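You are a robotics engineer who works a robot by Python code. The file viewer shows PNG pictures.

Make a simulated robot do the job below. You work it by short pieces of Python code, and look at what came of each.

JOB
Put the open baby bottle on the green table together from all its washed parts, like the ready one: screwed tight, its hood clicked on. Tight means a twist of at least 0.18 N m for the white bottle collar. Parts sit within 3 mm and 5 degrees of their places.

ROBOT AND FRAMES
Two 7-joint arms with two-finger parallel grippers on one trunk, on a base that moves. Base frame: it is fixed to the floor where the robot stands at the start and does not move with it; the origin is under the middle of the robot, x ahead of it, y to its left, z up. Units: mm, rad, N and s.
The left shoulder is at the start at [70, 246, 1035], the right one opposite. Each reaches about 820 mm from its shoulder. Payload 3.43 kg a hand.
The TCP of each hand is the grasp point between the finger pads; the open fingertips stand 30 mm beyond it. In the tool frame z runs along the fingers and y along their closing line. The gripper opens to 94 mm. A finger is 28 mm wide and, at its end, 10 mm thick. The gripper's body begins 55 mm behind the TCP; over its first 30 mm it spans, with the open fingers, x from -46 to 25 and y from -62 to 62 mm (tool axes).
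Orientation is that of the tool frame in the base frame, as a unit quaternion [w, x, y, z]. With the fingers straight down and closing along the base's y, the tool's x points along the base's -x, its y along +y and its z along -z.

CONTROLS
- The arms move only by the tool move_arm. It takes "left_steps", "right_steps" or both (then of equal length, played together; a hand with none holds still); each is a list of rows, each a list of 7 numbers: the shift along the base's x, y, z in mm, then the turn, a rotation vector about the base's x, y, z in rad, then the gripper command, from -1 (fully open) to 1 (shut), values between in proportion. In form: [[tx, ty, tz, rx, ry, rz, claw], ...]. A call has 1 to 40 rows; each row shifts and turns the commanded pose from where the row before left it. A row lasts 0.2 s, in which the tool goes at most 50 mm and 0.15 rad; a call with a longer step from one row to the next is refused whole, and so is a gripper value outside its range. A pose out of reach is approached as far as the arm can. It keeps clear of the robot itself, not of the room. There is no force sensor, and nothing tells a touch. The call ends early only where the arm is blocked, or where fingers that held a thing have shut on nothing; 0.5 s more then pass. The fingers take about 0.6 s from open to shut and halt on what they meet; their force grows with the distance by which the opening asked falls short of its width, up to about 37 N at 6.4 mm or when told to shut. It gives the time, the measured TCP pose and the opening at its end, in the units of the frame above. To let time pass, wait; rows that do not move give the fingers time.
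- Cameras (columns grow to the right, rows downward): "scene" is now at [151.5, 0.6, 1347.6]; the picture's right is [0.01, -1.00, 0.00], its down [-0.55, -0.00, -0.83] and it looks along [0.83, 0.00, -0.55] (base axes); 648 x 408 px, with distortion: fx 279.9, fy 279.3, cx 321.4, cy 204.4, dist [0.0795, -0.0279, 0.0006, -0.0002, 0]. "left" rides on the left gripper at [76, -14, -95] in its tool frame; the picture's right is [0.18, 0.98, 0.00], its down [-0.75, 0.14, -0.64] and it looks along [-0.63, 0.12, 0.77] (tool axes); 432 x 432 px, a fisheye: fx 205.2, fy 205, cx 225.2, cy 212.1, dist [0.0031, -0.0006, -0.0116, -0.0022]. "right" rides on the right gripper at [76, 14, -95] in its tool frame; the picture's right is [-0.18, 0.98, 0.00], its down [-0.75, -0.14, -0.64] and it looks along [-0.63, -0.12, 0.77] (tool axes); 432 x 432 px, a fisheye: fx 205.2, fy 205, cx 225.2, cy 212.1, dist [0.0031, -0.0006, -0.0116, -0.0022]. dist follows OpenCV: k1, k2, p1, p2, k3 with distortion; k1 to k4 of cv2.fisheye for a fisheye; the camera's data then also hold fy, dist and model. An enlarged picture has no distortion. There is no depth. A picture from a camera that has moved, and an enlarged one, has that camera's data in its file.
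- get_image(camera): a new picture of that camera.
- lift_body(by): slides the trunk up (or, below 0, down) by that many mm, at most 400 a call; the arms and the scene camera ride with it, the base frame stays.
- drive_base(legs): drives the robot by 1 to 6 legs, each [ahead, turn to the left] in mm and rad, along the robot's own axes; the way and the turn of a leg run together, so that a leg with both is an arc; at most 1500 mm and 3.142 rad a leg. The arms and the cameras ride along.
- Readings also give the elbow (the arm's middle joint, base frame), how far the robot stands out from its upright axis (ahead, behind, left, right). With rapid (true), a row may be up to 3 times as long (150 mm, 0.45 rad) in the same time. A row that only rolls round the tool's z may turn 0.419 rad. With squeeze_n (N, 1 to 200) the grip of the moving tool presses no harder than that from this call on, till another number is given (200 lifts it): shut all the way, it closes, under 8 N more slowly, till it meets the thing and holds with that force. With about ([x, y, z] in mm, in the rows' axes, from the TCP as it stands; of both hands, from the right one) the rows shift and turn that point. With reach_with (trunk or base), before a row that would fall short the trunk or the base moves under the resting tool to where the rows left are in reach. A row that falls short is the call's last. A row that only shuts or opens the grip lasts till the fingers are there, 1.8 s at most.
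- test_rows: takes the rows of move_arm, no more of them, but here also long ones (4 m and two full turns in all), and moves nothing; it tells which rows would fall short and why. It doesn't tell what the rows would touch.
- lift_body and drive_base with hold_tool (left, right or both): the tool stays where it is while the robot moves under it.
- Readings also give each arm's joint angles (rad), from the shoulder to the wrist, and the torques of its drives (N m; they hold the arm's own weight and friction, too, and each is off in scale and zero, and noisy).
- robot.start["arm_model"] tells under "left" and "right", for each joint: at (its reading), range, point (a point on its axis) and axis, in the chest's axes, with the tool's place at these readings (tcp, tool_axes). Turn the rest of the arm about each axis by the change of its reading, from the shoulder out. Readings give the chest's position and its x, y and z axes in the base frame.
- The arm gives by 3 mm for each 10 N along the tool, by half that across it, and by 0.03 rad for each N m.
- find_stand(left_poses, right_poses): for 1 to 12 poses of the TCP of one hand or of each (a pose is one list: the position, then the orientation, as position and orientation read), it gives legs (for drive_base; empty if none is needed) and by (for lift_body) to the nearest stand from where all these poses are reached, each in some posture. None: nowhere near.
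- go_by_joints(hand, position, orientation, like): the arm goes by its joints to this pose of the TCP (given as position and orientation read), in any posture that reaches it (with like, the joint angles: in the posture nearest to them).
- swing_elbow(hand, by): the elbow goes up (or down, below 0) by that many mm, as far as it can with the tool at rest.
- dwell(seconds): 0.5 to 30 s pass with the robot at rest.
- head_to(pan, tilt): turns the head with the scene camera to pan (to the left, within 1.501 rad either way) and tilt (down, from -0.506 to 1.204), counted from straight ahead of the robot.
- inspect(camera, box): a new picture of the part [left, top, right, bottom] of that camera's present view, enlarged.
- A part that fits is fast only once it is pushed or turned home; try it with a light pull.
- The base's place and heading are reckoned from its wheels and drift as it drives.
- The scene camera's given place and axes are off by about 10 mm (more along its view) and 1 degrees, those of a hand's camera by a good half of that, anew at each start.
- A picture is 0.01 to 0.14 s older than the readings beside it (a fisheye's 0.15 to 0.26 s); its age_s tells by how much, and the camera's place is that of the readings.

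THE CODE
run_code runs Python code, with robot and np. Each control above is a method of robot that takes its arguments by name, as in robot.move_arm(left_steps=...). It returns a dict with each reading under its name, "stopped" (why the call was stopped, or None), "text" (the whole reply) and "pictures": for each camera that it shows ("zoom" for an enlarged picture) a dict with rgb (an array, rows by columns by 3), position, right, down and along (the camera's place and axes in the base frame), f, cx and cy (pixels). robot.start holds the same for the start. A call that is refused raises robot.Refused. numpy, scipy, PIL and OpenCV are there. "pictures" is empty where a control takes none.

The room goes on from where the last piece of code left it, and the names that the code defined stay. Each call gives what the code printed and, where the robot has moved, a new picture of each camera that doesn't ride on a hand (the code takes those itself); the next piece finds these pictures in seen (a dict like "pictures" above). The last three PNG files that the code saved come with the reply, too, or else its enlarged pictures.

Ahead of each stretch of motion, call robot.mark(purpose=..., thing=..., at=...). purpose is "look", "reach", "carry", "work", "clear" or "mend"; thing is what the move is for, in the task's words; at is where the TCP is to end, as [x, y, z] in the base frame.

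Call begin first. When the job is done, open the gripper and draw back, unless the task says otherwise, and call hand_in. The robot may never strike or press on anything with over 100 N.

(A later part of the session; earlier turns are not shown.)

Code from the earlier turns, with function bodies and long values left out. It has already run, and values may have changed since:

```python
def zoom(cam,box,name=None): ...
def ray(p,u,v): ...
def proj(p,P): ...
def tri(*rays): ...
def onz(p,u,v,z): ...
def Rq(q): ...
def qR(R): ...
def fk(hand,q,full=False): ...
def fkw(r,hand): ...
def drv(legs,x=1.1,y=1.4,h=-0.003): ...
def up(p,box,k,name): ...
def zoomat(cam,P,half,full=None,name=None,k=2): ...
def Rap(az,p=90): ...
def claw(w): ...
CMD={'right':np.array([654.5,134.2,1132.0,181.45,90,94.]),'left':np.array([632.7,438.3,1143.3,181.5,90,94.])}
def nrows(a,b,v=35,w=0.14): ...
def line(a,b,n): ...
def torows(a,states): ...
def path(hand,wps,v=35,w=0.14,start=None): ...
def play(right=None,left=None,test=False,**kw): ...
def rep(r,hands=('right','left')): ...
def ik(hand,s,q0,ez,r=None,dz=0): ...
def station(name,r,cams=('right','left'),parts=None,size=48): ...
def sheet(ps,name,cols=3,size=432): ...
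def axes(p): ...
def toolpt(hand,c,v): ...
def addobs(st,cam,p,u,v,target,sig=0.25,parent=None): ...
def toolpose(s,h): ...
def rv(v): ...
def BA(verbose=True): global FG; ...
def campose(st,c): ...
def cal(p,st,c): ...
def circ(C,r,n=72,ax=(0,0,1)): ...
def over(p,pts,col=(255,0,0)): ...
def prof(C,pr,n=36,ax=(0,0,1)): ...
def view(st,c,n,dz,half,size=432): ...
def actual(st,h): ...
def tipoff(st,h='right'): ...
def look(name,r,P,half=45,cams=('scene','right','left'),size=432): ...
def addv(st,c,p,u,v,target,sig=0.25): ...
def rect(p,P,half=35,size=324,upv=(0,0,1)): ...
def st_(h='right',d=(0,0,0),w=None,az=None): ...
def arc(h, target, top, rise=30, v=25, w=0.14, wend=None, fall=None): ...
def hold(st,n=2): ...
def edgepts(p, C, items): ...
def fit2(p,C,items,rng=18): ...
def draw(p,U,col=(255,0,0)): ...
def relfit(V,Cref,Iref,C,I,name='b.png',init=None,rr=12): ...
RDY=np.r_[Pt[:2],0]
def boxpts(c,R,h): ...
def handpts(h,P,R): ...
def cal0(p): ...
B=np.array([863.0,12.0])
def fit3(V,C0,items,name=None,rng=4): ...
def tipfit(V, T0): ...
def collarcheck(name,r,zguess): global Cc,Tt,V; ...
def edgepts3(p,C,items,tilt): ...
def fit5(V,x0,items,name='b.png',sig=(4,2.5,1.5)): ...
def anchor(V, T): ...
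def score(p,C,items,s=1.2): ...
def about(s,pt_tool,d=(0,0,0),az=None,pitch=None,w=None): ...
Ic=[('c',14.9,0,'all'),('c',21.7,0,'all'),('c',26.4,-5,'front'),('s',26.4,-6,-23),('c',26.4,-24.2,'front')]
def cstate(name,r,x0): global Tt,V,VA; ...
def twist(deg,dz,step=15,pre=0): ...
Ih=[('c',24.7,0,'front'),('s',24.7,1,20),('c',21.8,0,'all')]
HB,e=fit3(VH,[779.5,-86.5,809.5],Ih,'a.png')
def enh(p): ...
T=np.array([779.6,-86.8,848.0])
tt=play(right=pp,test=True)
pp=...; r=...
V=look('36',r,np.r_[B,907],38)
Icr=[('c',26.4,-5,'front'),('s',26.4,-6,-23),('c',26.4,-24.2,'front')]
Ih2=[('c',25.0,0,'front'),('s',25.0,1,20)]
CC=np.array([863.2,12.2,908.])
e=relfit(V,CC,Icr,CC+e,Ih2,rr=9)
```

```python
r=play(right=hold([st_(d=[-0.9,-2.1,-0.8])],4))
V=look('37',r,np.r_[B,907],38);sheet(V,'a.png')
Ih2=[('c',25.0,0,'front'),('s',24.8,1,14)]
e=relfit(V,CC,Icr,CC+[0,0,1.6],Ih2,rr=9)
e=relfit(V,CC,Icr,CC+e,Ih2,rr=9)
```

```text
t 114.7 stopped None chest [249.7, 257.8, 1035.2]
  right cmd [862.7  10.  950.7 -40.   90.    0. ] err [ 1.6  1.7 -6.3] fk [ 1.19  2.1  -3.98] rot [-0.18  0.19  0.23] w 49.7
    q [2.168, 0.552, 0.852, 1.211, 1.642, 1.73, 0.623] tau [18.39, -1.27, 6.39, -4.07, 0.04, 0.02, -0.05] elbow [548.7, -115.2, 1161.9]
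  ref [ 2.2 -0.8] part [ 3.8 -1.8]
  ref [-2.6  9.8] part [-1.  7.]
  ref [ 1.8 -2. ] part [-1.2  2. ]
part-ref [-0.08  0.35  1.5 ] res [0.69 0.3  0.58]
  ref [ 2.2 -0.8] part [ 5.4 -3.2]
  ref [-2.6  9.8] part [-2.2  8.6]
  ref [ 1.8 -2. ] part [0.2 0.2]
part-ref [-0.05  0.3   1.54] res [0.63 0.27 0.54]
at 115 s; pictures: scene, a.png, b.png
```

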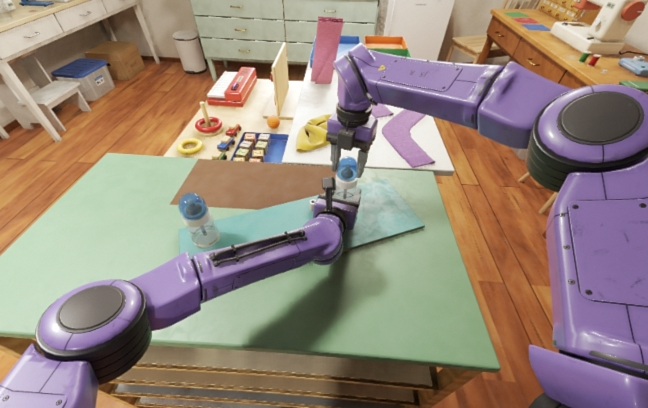

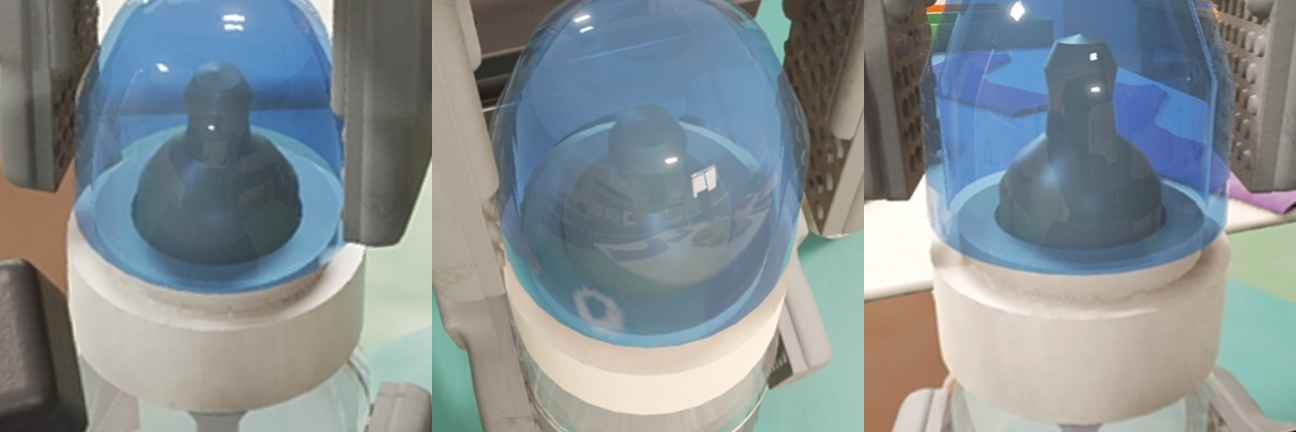

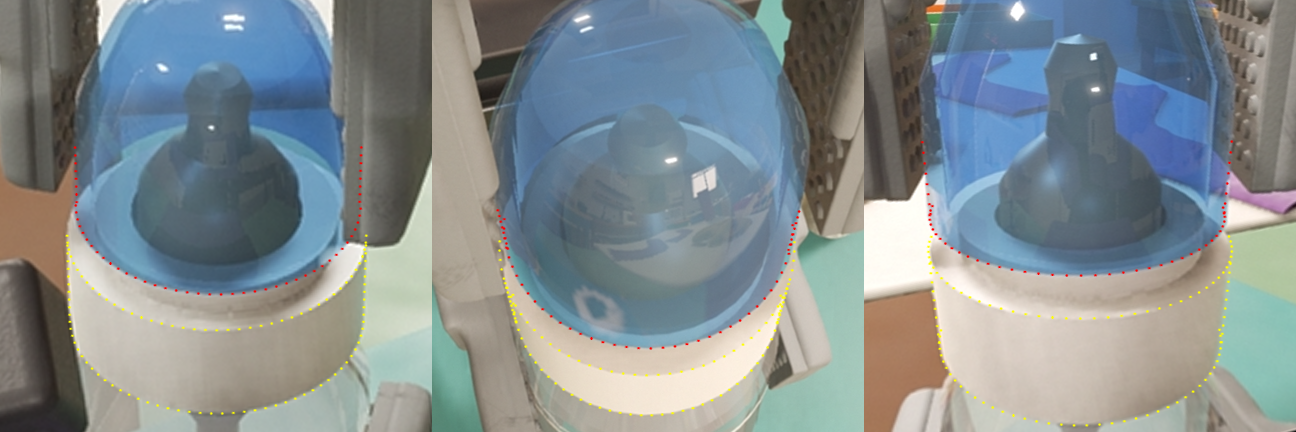

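```python
robot.mark(purpose='work',thing='hood',at=[862.7,9.8,940])
Zfree=CMD['right'][2]-6.5   # commanded height at which the hood would just sit on the shoulder
r=play(right=hold([st_(d=[0,-0.2,z]) for z in(-1.3,-2.6,-3.9,-5)],3))
def hoodstate(name,r,z):
    global V
    V=look(name,r,np.r_[B,907],38);sheet(V,'a.png')
    e=relfit(V,CC,Icr[1:],CC+[0,0,z],Ih2,rr=12);return e
e=hoodstate('38',r,-3)
```

```text
t 116.1 stopped None chest [249.5, 258.0, 1035.2]
  right cmd [862.7   9.8 945.7 -40.   90.    0. ] err [-0.4  0.3 -1.5] fk [ 0.28  0.16 -2.26] rot [ 0.11 -0.04  0.23] w 49.7
    q [2.166, 0.564, 0.852, 1.223, 1.641, 1.717, 0.63] tau [16.86, -1.39, 5.09, -3.65, -0.16, 0.12, -0.04] elbow [552.1, -116.9, 1160.9]
  ref [ 4. -1.] part [ 14.8 -10.6]
  ref [-3.8  3.2] part [-13.4   4.6]
  ref [ 4.2 -1. ] part [ 15.  -15.8]
part-ref [-0.43 -2.12 -0.91] res [0.31 0.14 0.28]
at 116 s; pictures: scene, a.png, b.png
```

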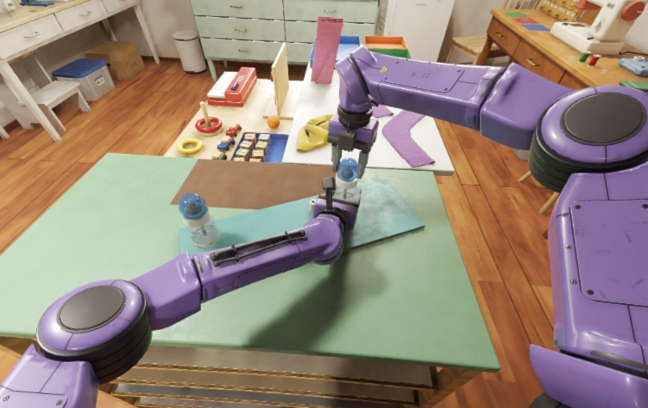

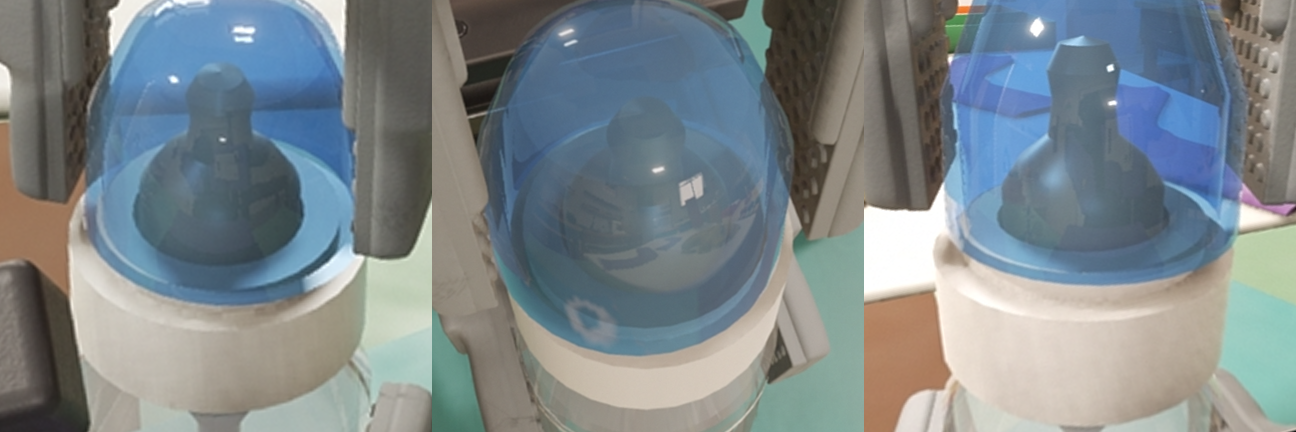

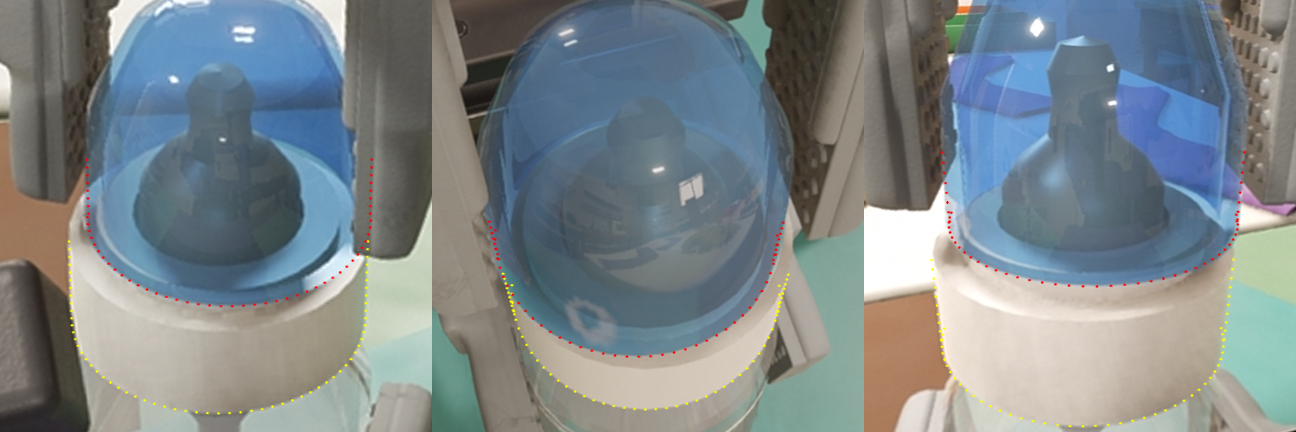

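```python
robot.mark(purpose='mend',thing='hood',at=(CMD['right'][:3]+[0.4,1.8,3]).tolist())
r=play(right=hold([st_(d=[0,0.3,2.6]),st_(d=[0.4,1.8,3.0])],4))
e=hoodstate('39',r,-0.5)
```

```text
t 117.4 stopped None chest [249.6, 257.8, 1035.2]
  right cmd [863.1  11.6 948.7 -40.   90.    0. ] err [ 0.3  0.8 -5.1] fk [ 0.63  0.71 -4.51] rot [-0.18  0.19  0.27] w 49.7
    q [2.164, 0.552, 0.852, 1.213, 1.641, 1.726, 0.627] tau [19.22, -1.33, 6.42, -3.57, -0.03, -0.03, -0.01] elbow [551.5, -112.4, 1162.8]
  ref [ 2.  -1.6] part [ 0.6 -3.8]
  ref [-2.8  3.6] part [-1.8  2.6]
  ref [ 2.  -3.2] part [ 0.  -6.2]
part-ref [ 0.23  0.14 -0.04] res [0.07 0.1  0.12]
at 117 s; pictures: scene, a.png, b.png
```

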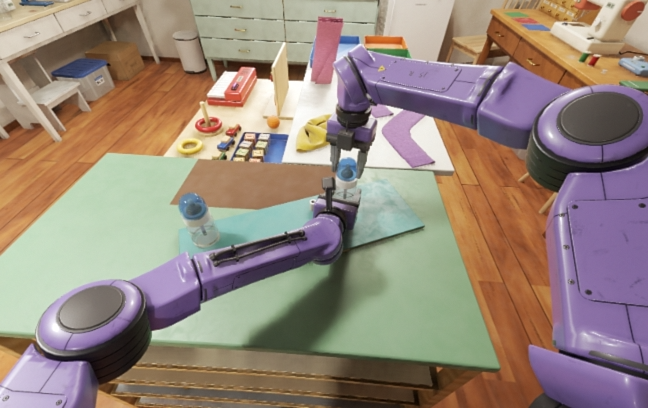

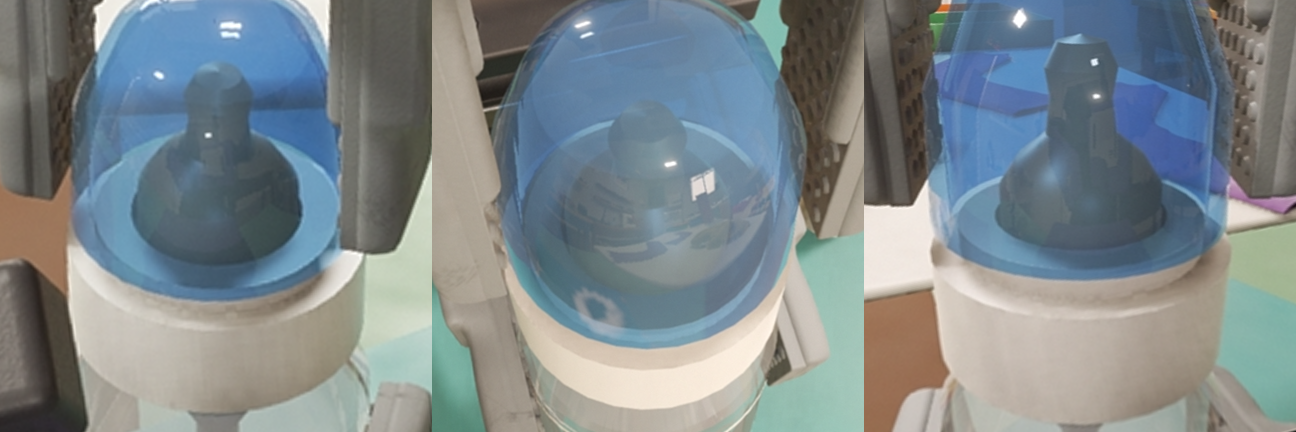

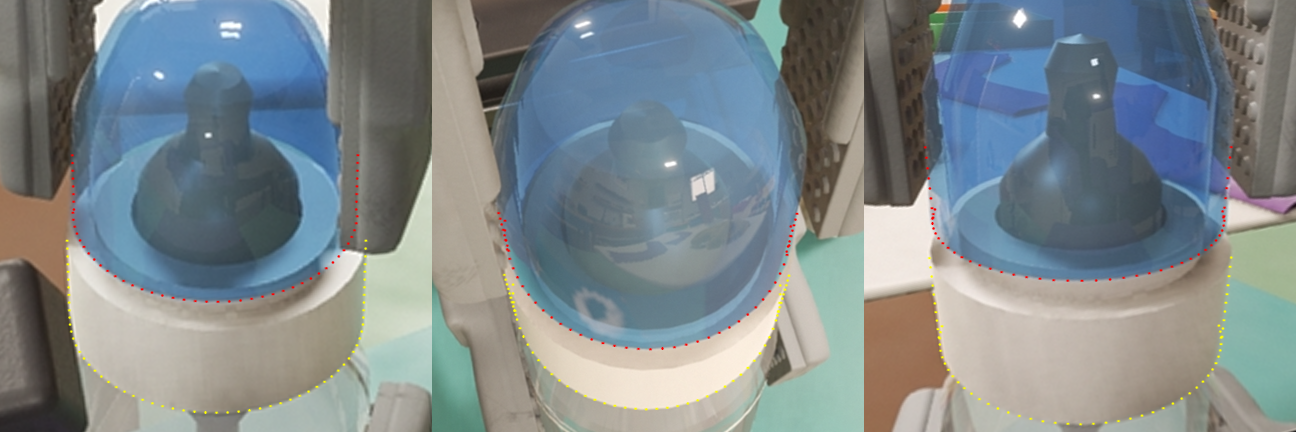

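```python
robot.mark(purpose='work',thing='hood',at=[863.1,11.6,938])
Zfree=CMD['right'][2]-5.0
r=play(right=hold([st_(d=[0,0,z]) for z in(-1.2,-2.4,-3.6)],3))
e=hoodstate('40',r,-2.5)
```

```text
t 118.7 stopped None chest [249.7, 257.8, 1035.2]
  right cmd [863.1  11.6 945.1 -40.   90.    0. ] err [-0.6  1.  -3.7] fk [ 0.51  0.87 -3.24] rot [-0.18  0.19  0.27] w 49.7
    q [2.161, 0.555, 0.853, 1.218, 1.641, 1.719, 0.634] tau [18.97, -2.09, 6.3, -4.03, 0.14, 0.01, -0.05] elbow [554.5, -115.6, 1165.4]
  ref [ 2.2 -1.4] part [2.8 1.8]
  ref [-0.8 -0.8] part [-1.2 -2. ]
  ref [ 2.2 -0.8] part [2.2 3. ]
part-ref [-0.38  0.25 -2.93] res [0.18 0.1  0.12]
at 119 s; pictures: scene, a.png, b.png
```

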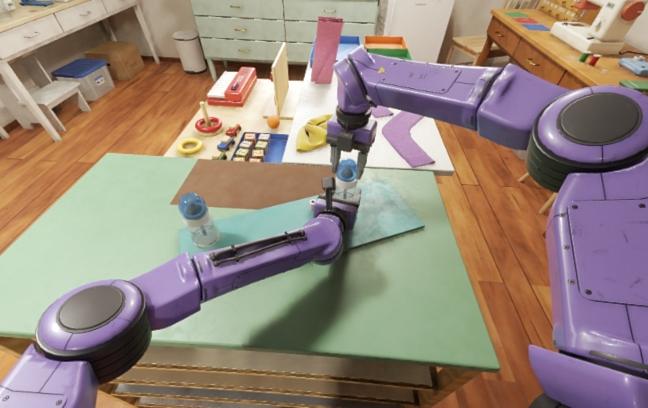

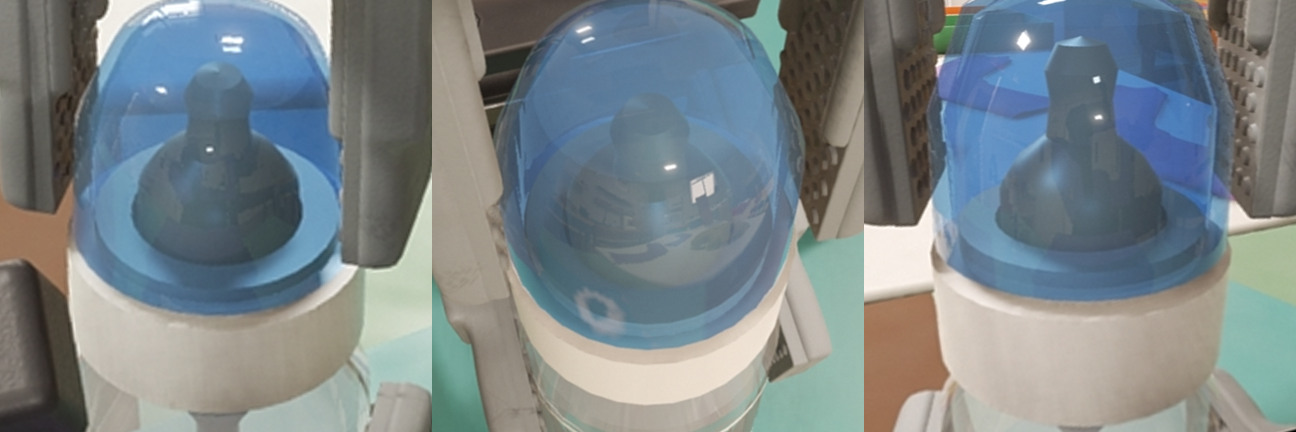

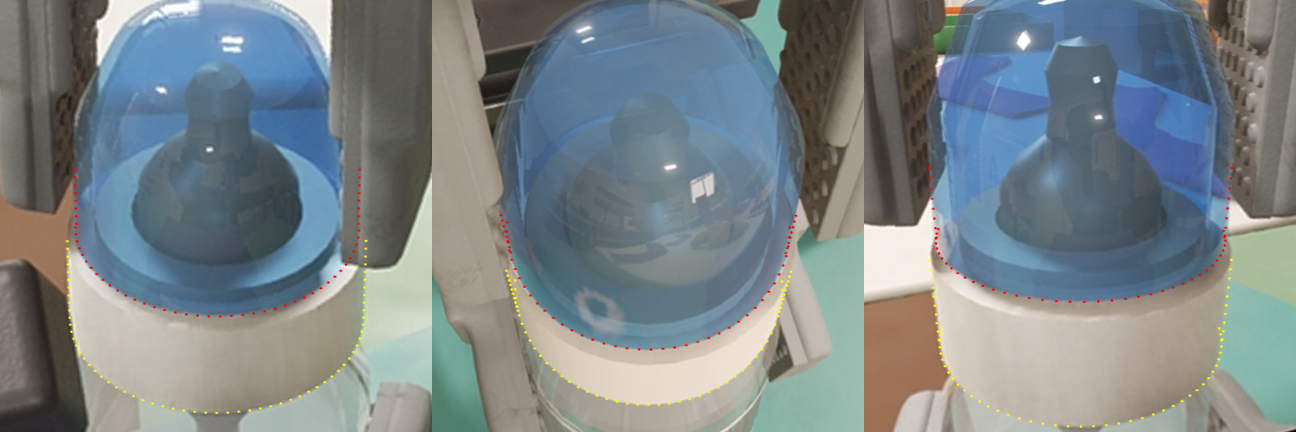

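```python
Zfree=CMD['right'][2]-2.1
r=play(right=hold([st_(d=[0.1,0,z]) for z in(-2,-4,-6,-8,-10)],3))
e=hoodstate('41',r,-5);rep(r,['left'])
```

```text
t 120.4 stopped None chest [247.3, 256.5, 1035.6]
  right cmd [863.2  11.6 935.1 -40.   90.    0. ] err [ 0.1 -0.9  3.8] fk [-0.82 -0.32  4.78] rot [-0.25 -0.03  0.12] w 49.7
    q [2.154, 0.555, 0.855, 1.218, 1.639, 1.71, 0.637] tau [11.57, -1.88, 3.15, -1.69, 0.17, -0.17, -0.01] elbow [555.8, -115.8, 1160.4]
  ref [0.2 0. ] part [1.6 2.6]
  ref [-5.6  4.8] part [-6.6  1.8]
  ref [ 7.  -0.4] part [6.2 1.8]
part-ref [-0.53  0.3  -5.09] res [0.3  0.09 0.26]
t 120.4 stopped None chest [247.3, 256.5, 1035.6]
  left cmd [850.18  21.25 852.23 325.    14.     0.  ] err [ 0.02 -0.95 -1.13] fk [-1.4  -1.86 -1.01] rot [-0.14 -0.24  0.09] w 55.2
    q [1.415, -0.187, 1.318, 1.129, -0.194, 0.792, 1.491] tau [20.54, -1.92, 5.49, 0.67, -0.37, -0.12, -0.12] elbow [591.0, 428.4, 984.7]
at 120 s; pictures: scene, a.png, b.png
```

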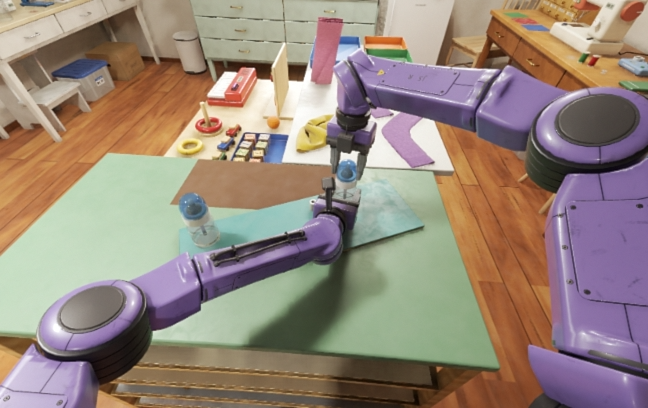

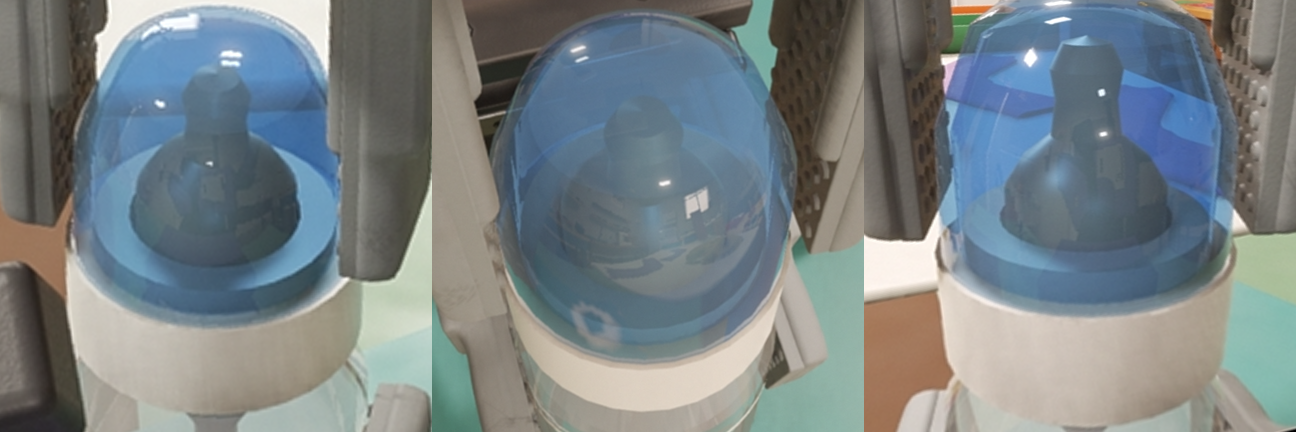

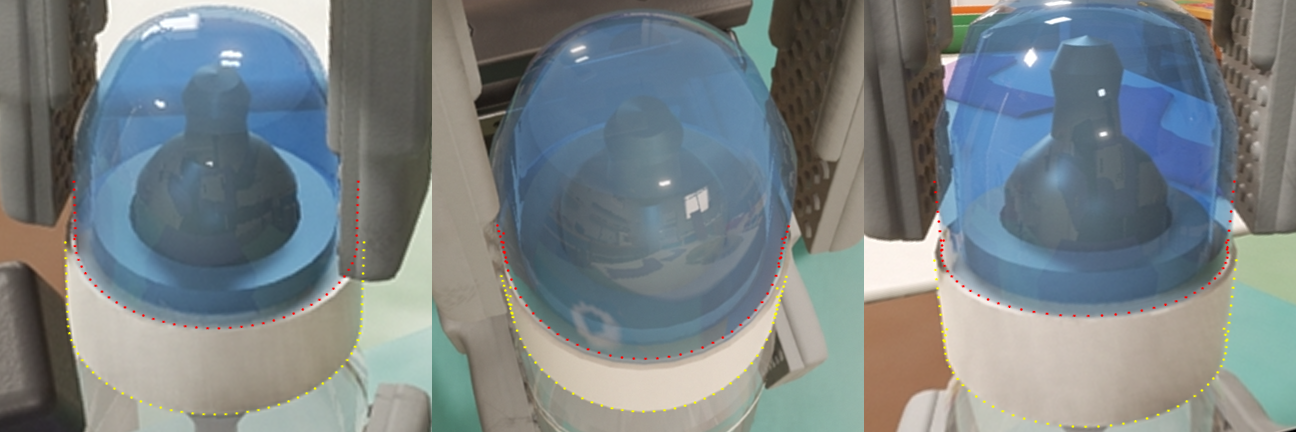

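```python
dz=Zfree+2.5-CMD['right'][2]
r=play(right=hold([st_(d=[0,0,dz*k]) for k in(.4,.72,.88,1)],4))
e=hoodstate('42',r,-4.5);rep(r,['left'])
```

```text
t 122.2 stopped None chest [249.3, 256.1, 1035.1]
  right cmd [863.2  11.6 945.5 -40.   90.    0. ] err [ 0.2 -0.6 -6.8] fk [-0.39 -1.67 -6.24] rot [-0.11  0.04  0.23] w 49.7
    q [2.159, 0.559, 0.853, 1.223, 1.639, 1.714, 0.637] tau [21.71, -2.5, 7.41, -4.63, 0.14, 0.25, -0.01] elbow [553.8, -116.7, 1160.8]
  ref [ 6.8 -6. ] part [ 8.6 -1.8]
  ref [-7.6  8. ] part [-9.   6.8]
  ref [  3.2 -13. ] part [ 3.8 -7. ]
part-ref [-0.58  0.18 -5.16] res [0.29 0.12 0.24]
t 122.2 stopped None chest [249.3, 256.1, 1035.1]
  left cmd [850.18  21.25 852.23 325.    14.     0.  ] err [ 1.42 -1.65  0.87] fk [ 0.18 -2.21 -0.22] rot [-0.02 -0.11  0.01] w 55.2
    q [1.421, -0.187, 1.318, 1.133, -0.19, 0.798, 1.487] tau [18.33, -0.39, 4.85, 0.07, -0.28, 0.21, -0.01] elbow [590.5, 431.0, 984.8]
at 122 s; pictures: scene, a.png, b.png
```

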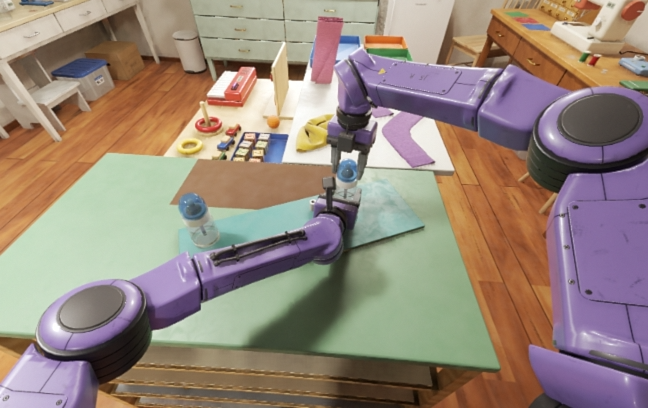

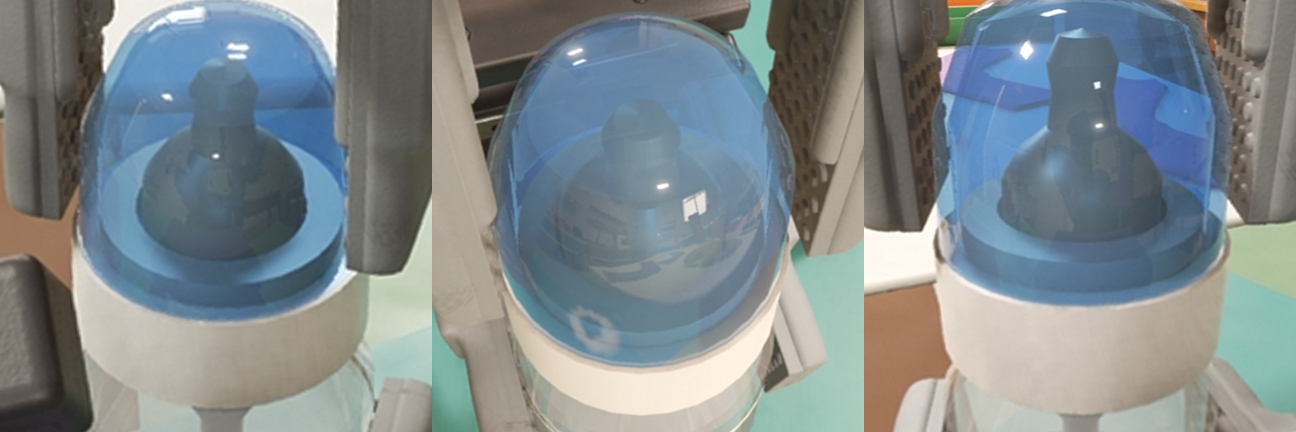

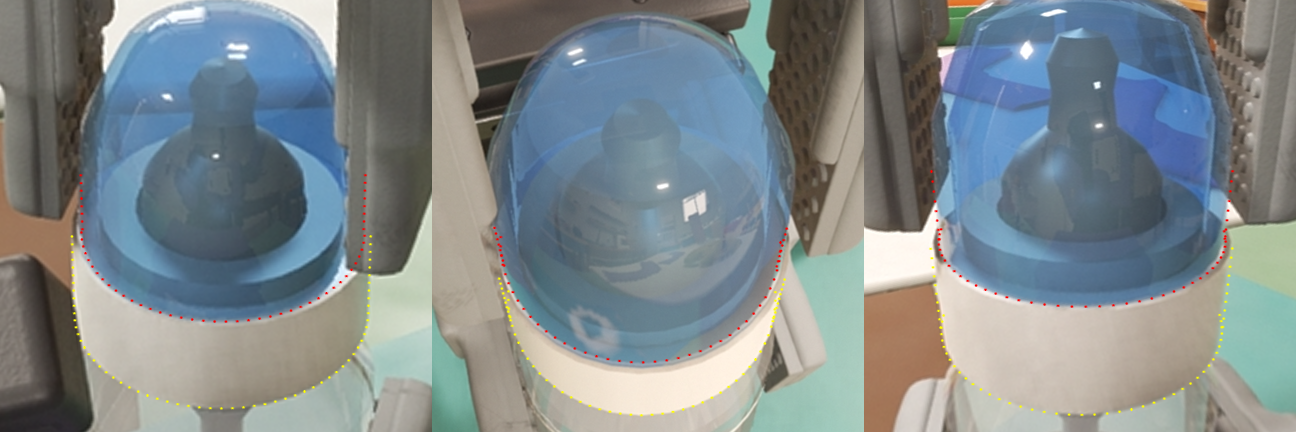

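```python
robot.mark(purpose='clear',thing='hood',at=(CMD['right'][:3]+[0,0,55]).tolist())
r=play(right=[st_(d=[0,0.6,-4]),st_(d=[0,0.6,-4]),st_(d=[0,0.6,-4],w=68),st_(d=[0,0.6,8],w=72),st_(d=[0,0.6,30],w=78),st_(d=[0,0.6,55],w=84)])
robot.mark(purpose='clear',thing='baby bottle',at=[735,102,895])
r=play(left=[st_('left',w=74)])
bk=-np.array([np.cos(np.radians(35)),-np.sin(np.radians(35)),0])
pl=[st_('left',d=bk*s+[0,0,z],w=w) for s,z,w in[(10,4,74),(32,12,74),(60,21,78),(90,30,86),(120,38,94),(140,43,94)]]
pr=line(CMD['right'],np.array([790,-70,1050,-40,90,94.]),6)
r=play(right=hold(pr,2),left=hold(pl,2))
F=look('43',r,np.r_[B,876],80,cams=('scene','left'))
Rr=look('43',r,np.r_[RDY[:2],876],80,cams=('scene',))
sheet(F+Rr,'a.png')
Fz=look('43',r,np.r_[B,912],42,cams=('scene','left'))
Tt,e2=tipfit(Fz,[864,11,937.8]);VA=anchor(Fz,Tt)
x=fit5(VA,np.r_[Tt+[-.5,.5,-30],0,0],[('c',14.9,0,'front'),('c',21.7,0,'front')]+Ic[2:]);print(Tt,x[:3]-Tt,x[3:])
e=relfit(VA,x[:3],Icr[1:],x[:3]+[0,0,-5],Ih2,rr=4)
zoom('scene',[170,150,440,320],'c.png')
```

```text
t 124.4 stopped None chest [248.9, 256.4, 1035.1]
  right cmd [ 863.2   12.2 1000.5  -40.    90.    84. ] err [-1.4 -2.2 -2.5] fk [-1.59 -2.37 -2.86] rot [-0.01 -0.36  0.27] w 83.3
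    q [2.241, 0.522, 0.848, 1.147, 1.641, 1.85, 0.532] tau [18.42, -2.76, 5.74, -4.51, -0.02, 0.05, -0.03] elbow [548.4, -108.1, 1184.6]
t 125.1 stopped None chest [249.1, 256.2, 1035.1]
  left cmd [850.18  21.25 852.23 325.    14.    74.  ] err [ 2.12 -0.85 -2.43] fk [ 0.85 -0.44 -2.37] rot [-0.02 -0.11  0.01] w 73.9
    q [1.417, -0.183, 1.318, 1.133, -0.19, 0.794, 1.489] tau [21.42, -2.27, 6.17, -0.13, -0.57, -0.13, -0.13] elbow [590.5, 429.2, 984.1]
t 127.1 stopped None chest [248.9, 256.2, 1035.1]
  right cmd [ 790.  -70. 1050.  -40.   90.   94.] err [ 0.  -1.4 -2.5] fk [-0.73 -1.44 -3.01] rot [-0.07  0.15  0.12] w 93.8
    q [2.539, 0.787, 0.724, 1.417, 1.538, 1.988, 0.428] tau [14.55, -6.04, 7.0, -4.15, 0.02, -0.06, 0.01] elbow [473.9, -173.9, 1205.1]
  left cmd [735.5  101.55 895.23 325.    14.    94.  ] err [ 1.6  -0.45 -0.03] fk [ 0.74 -0.93 -1.24] rot [-0.02 -0.11  0.01] w 93.8
    q [1.602, 0.152, 1.276, 1.89, -0.284, 1.251, 1.419] tau [18.31, -0.02, 7.0, -0.11, -0.87, -0.11, -0.07] elbow [605.8, 526.4, 1034.1]
[864.06  10.65 938.18] [ -0.47   0.52 -30.43] [0.7  0.93]
  ref [-0.4 -0.6] part [0.  1.4]
  ref [ 0.6 -1.2] part [-1.6 -0.4]
part-ref [ 0.13  0.12 -5.33] res [0.3 0.3]
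at 127 s; pictures: scene, a.png, b.png, c.png
```

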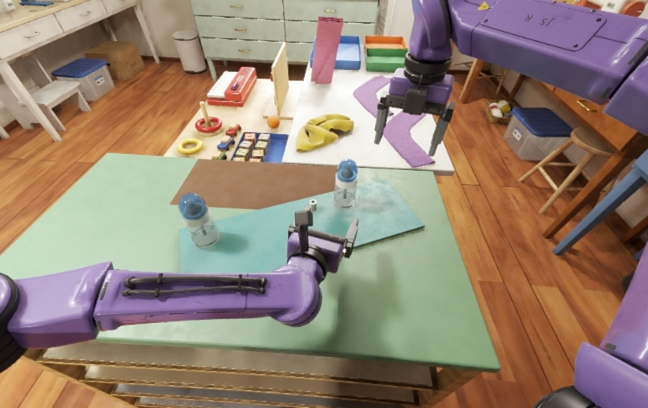

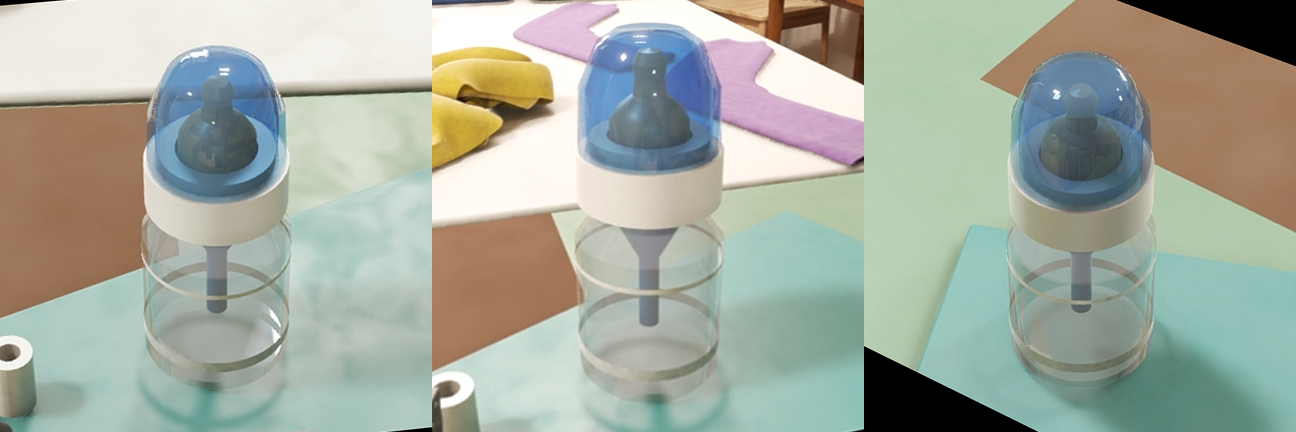

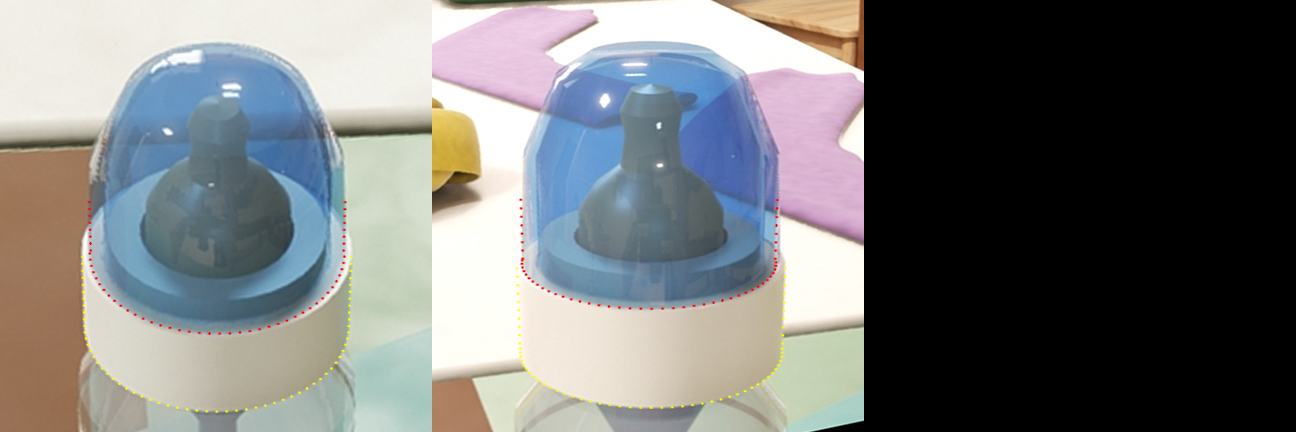

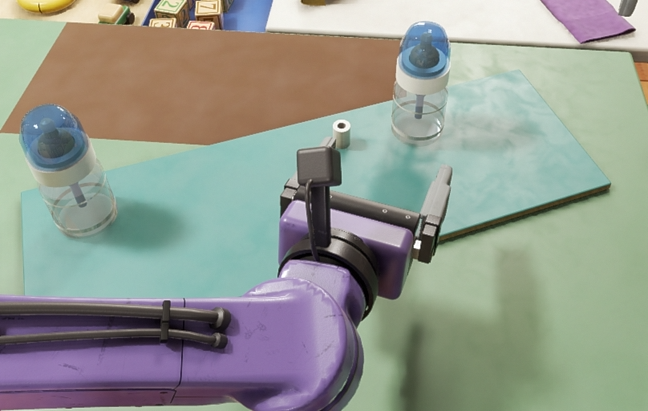

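Request:
hand_in()

```text
Handed in.
```

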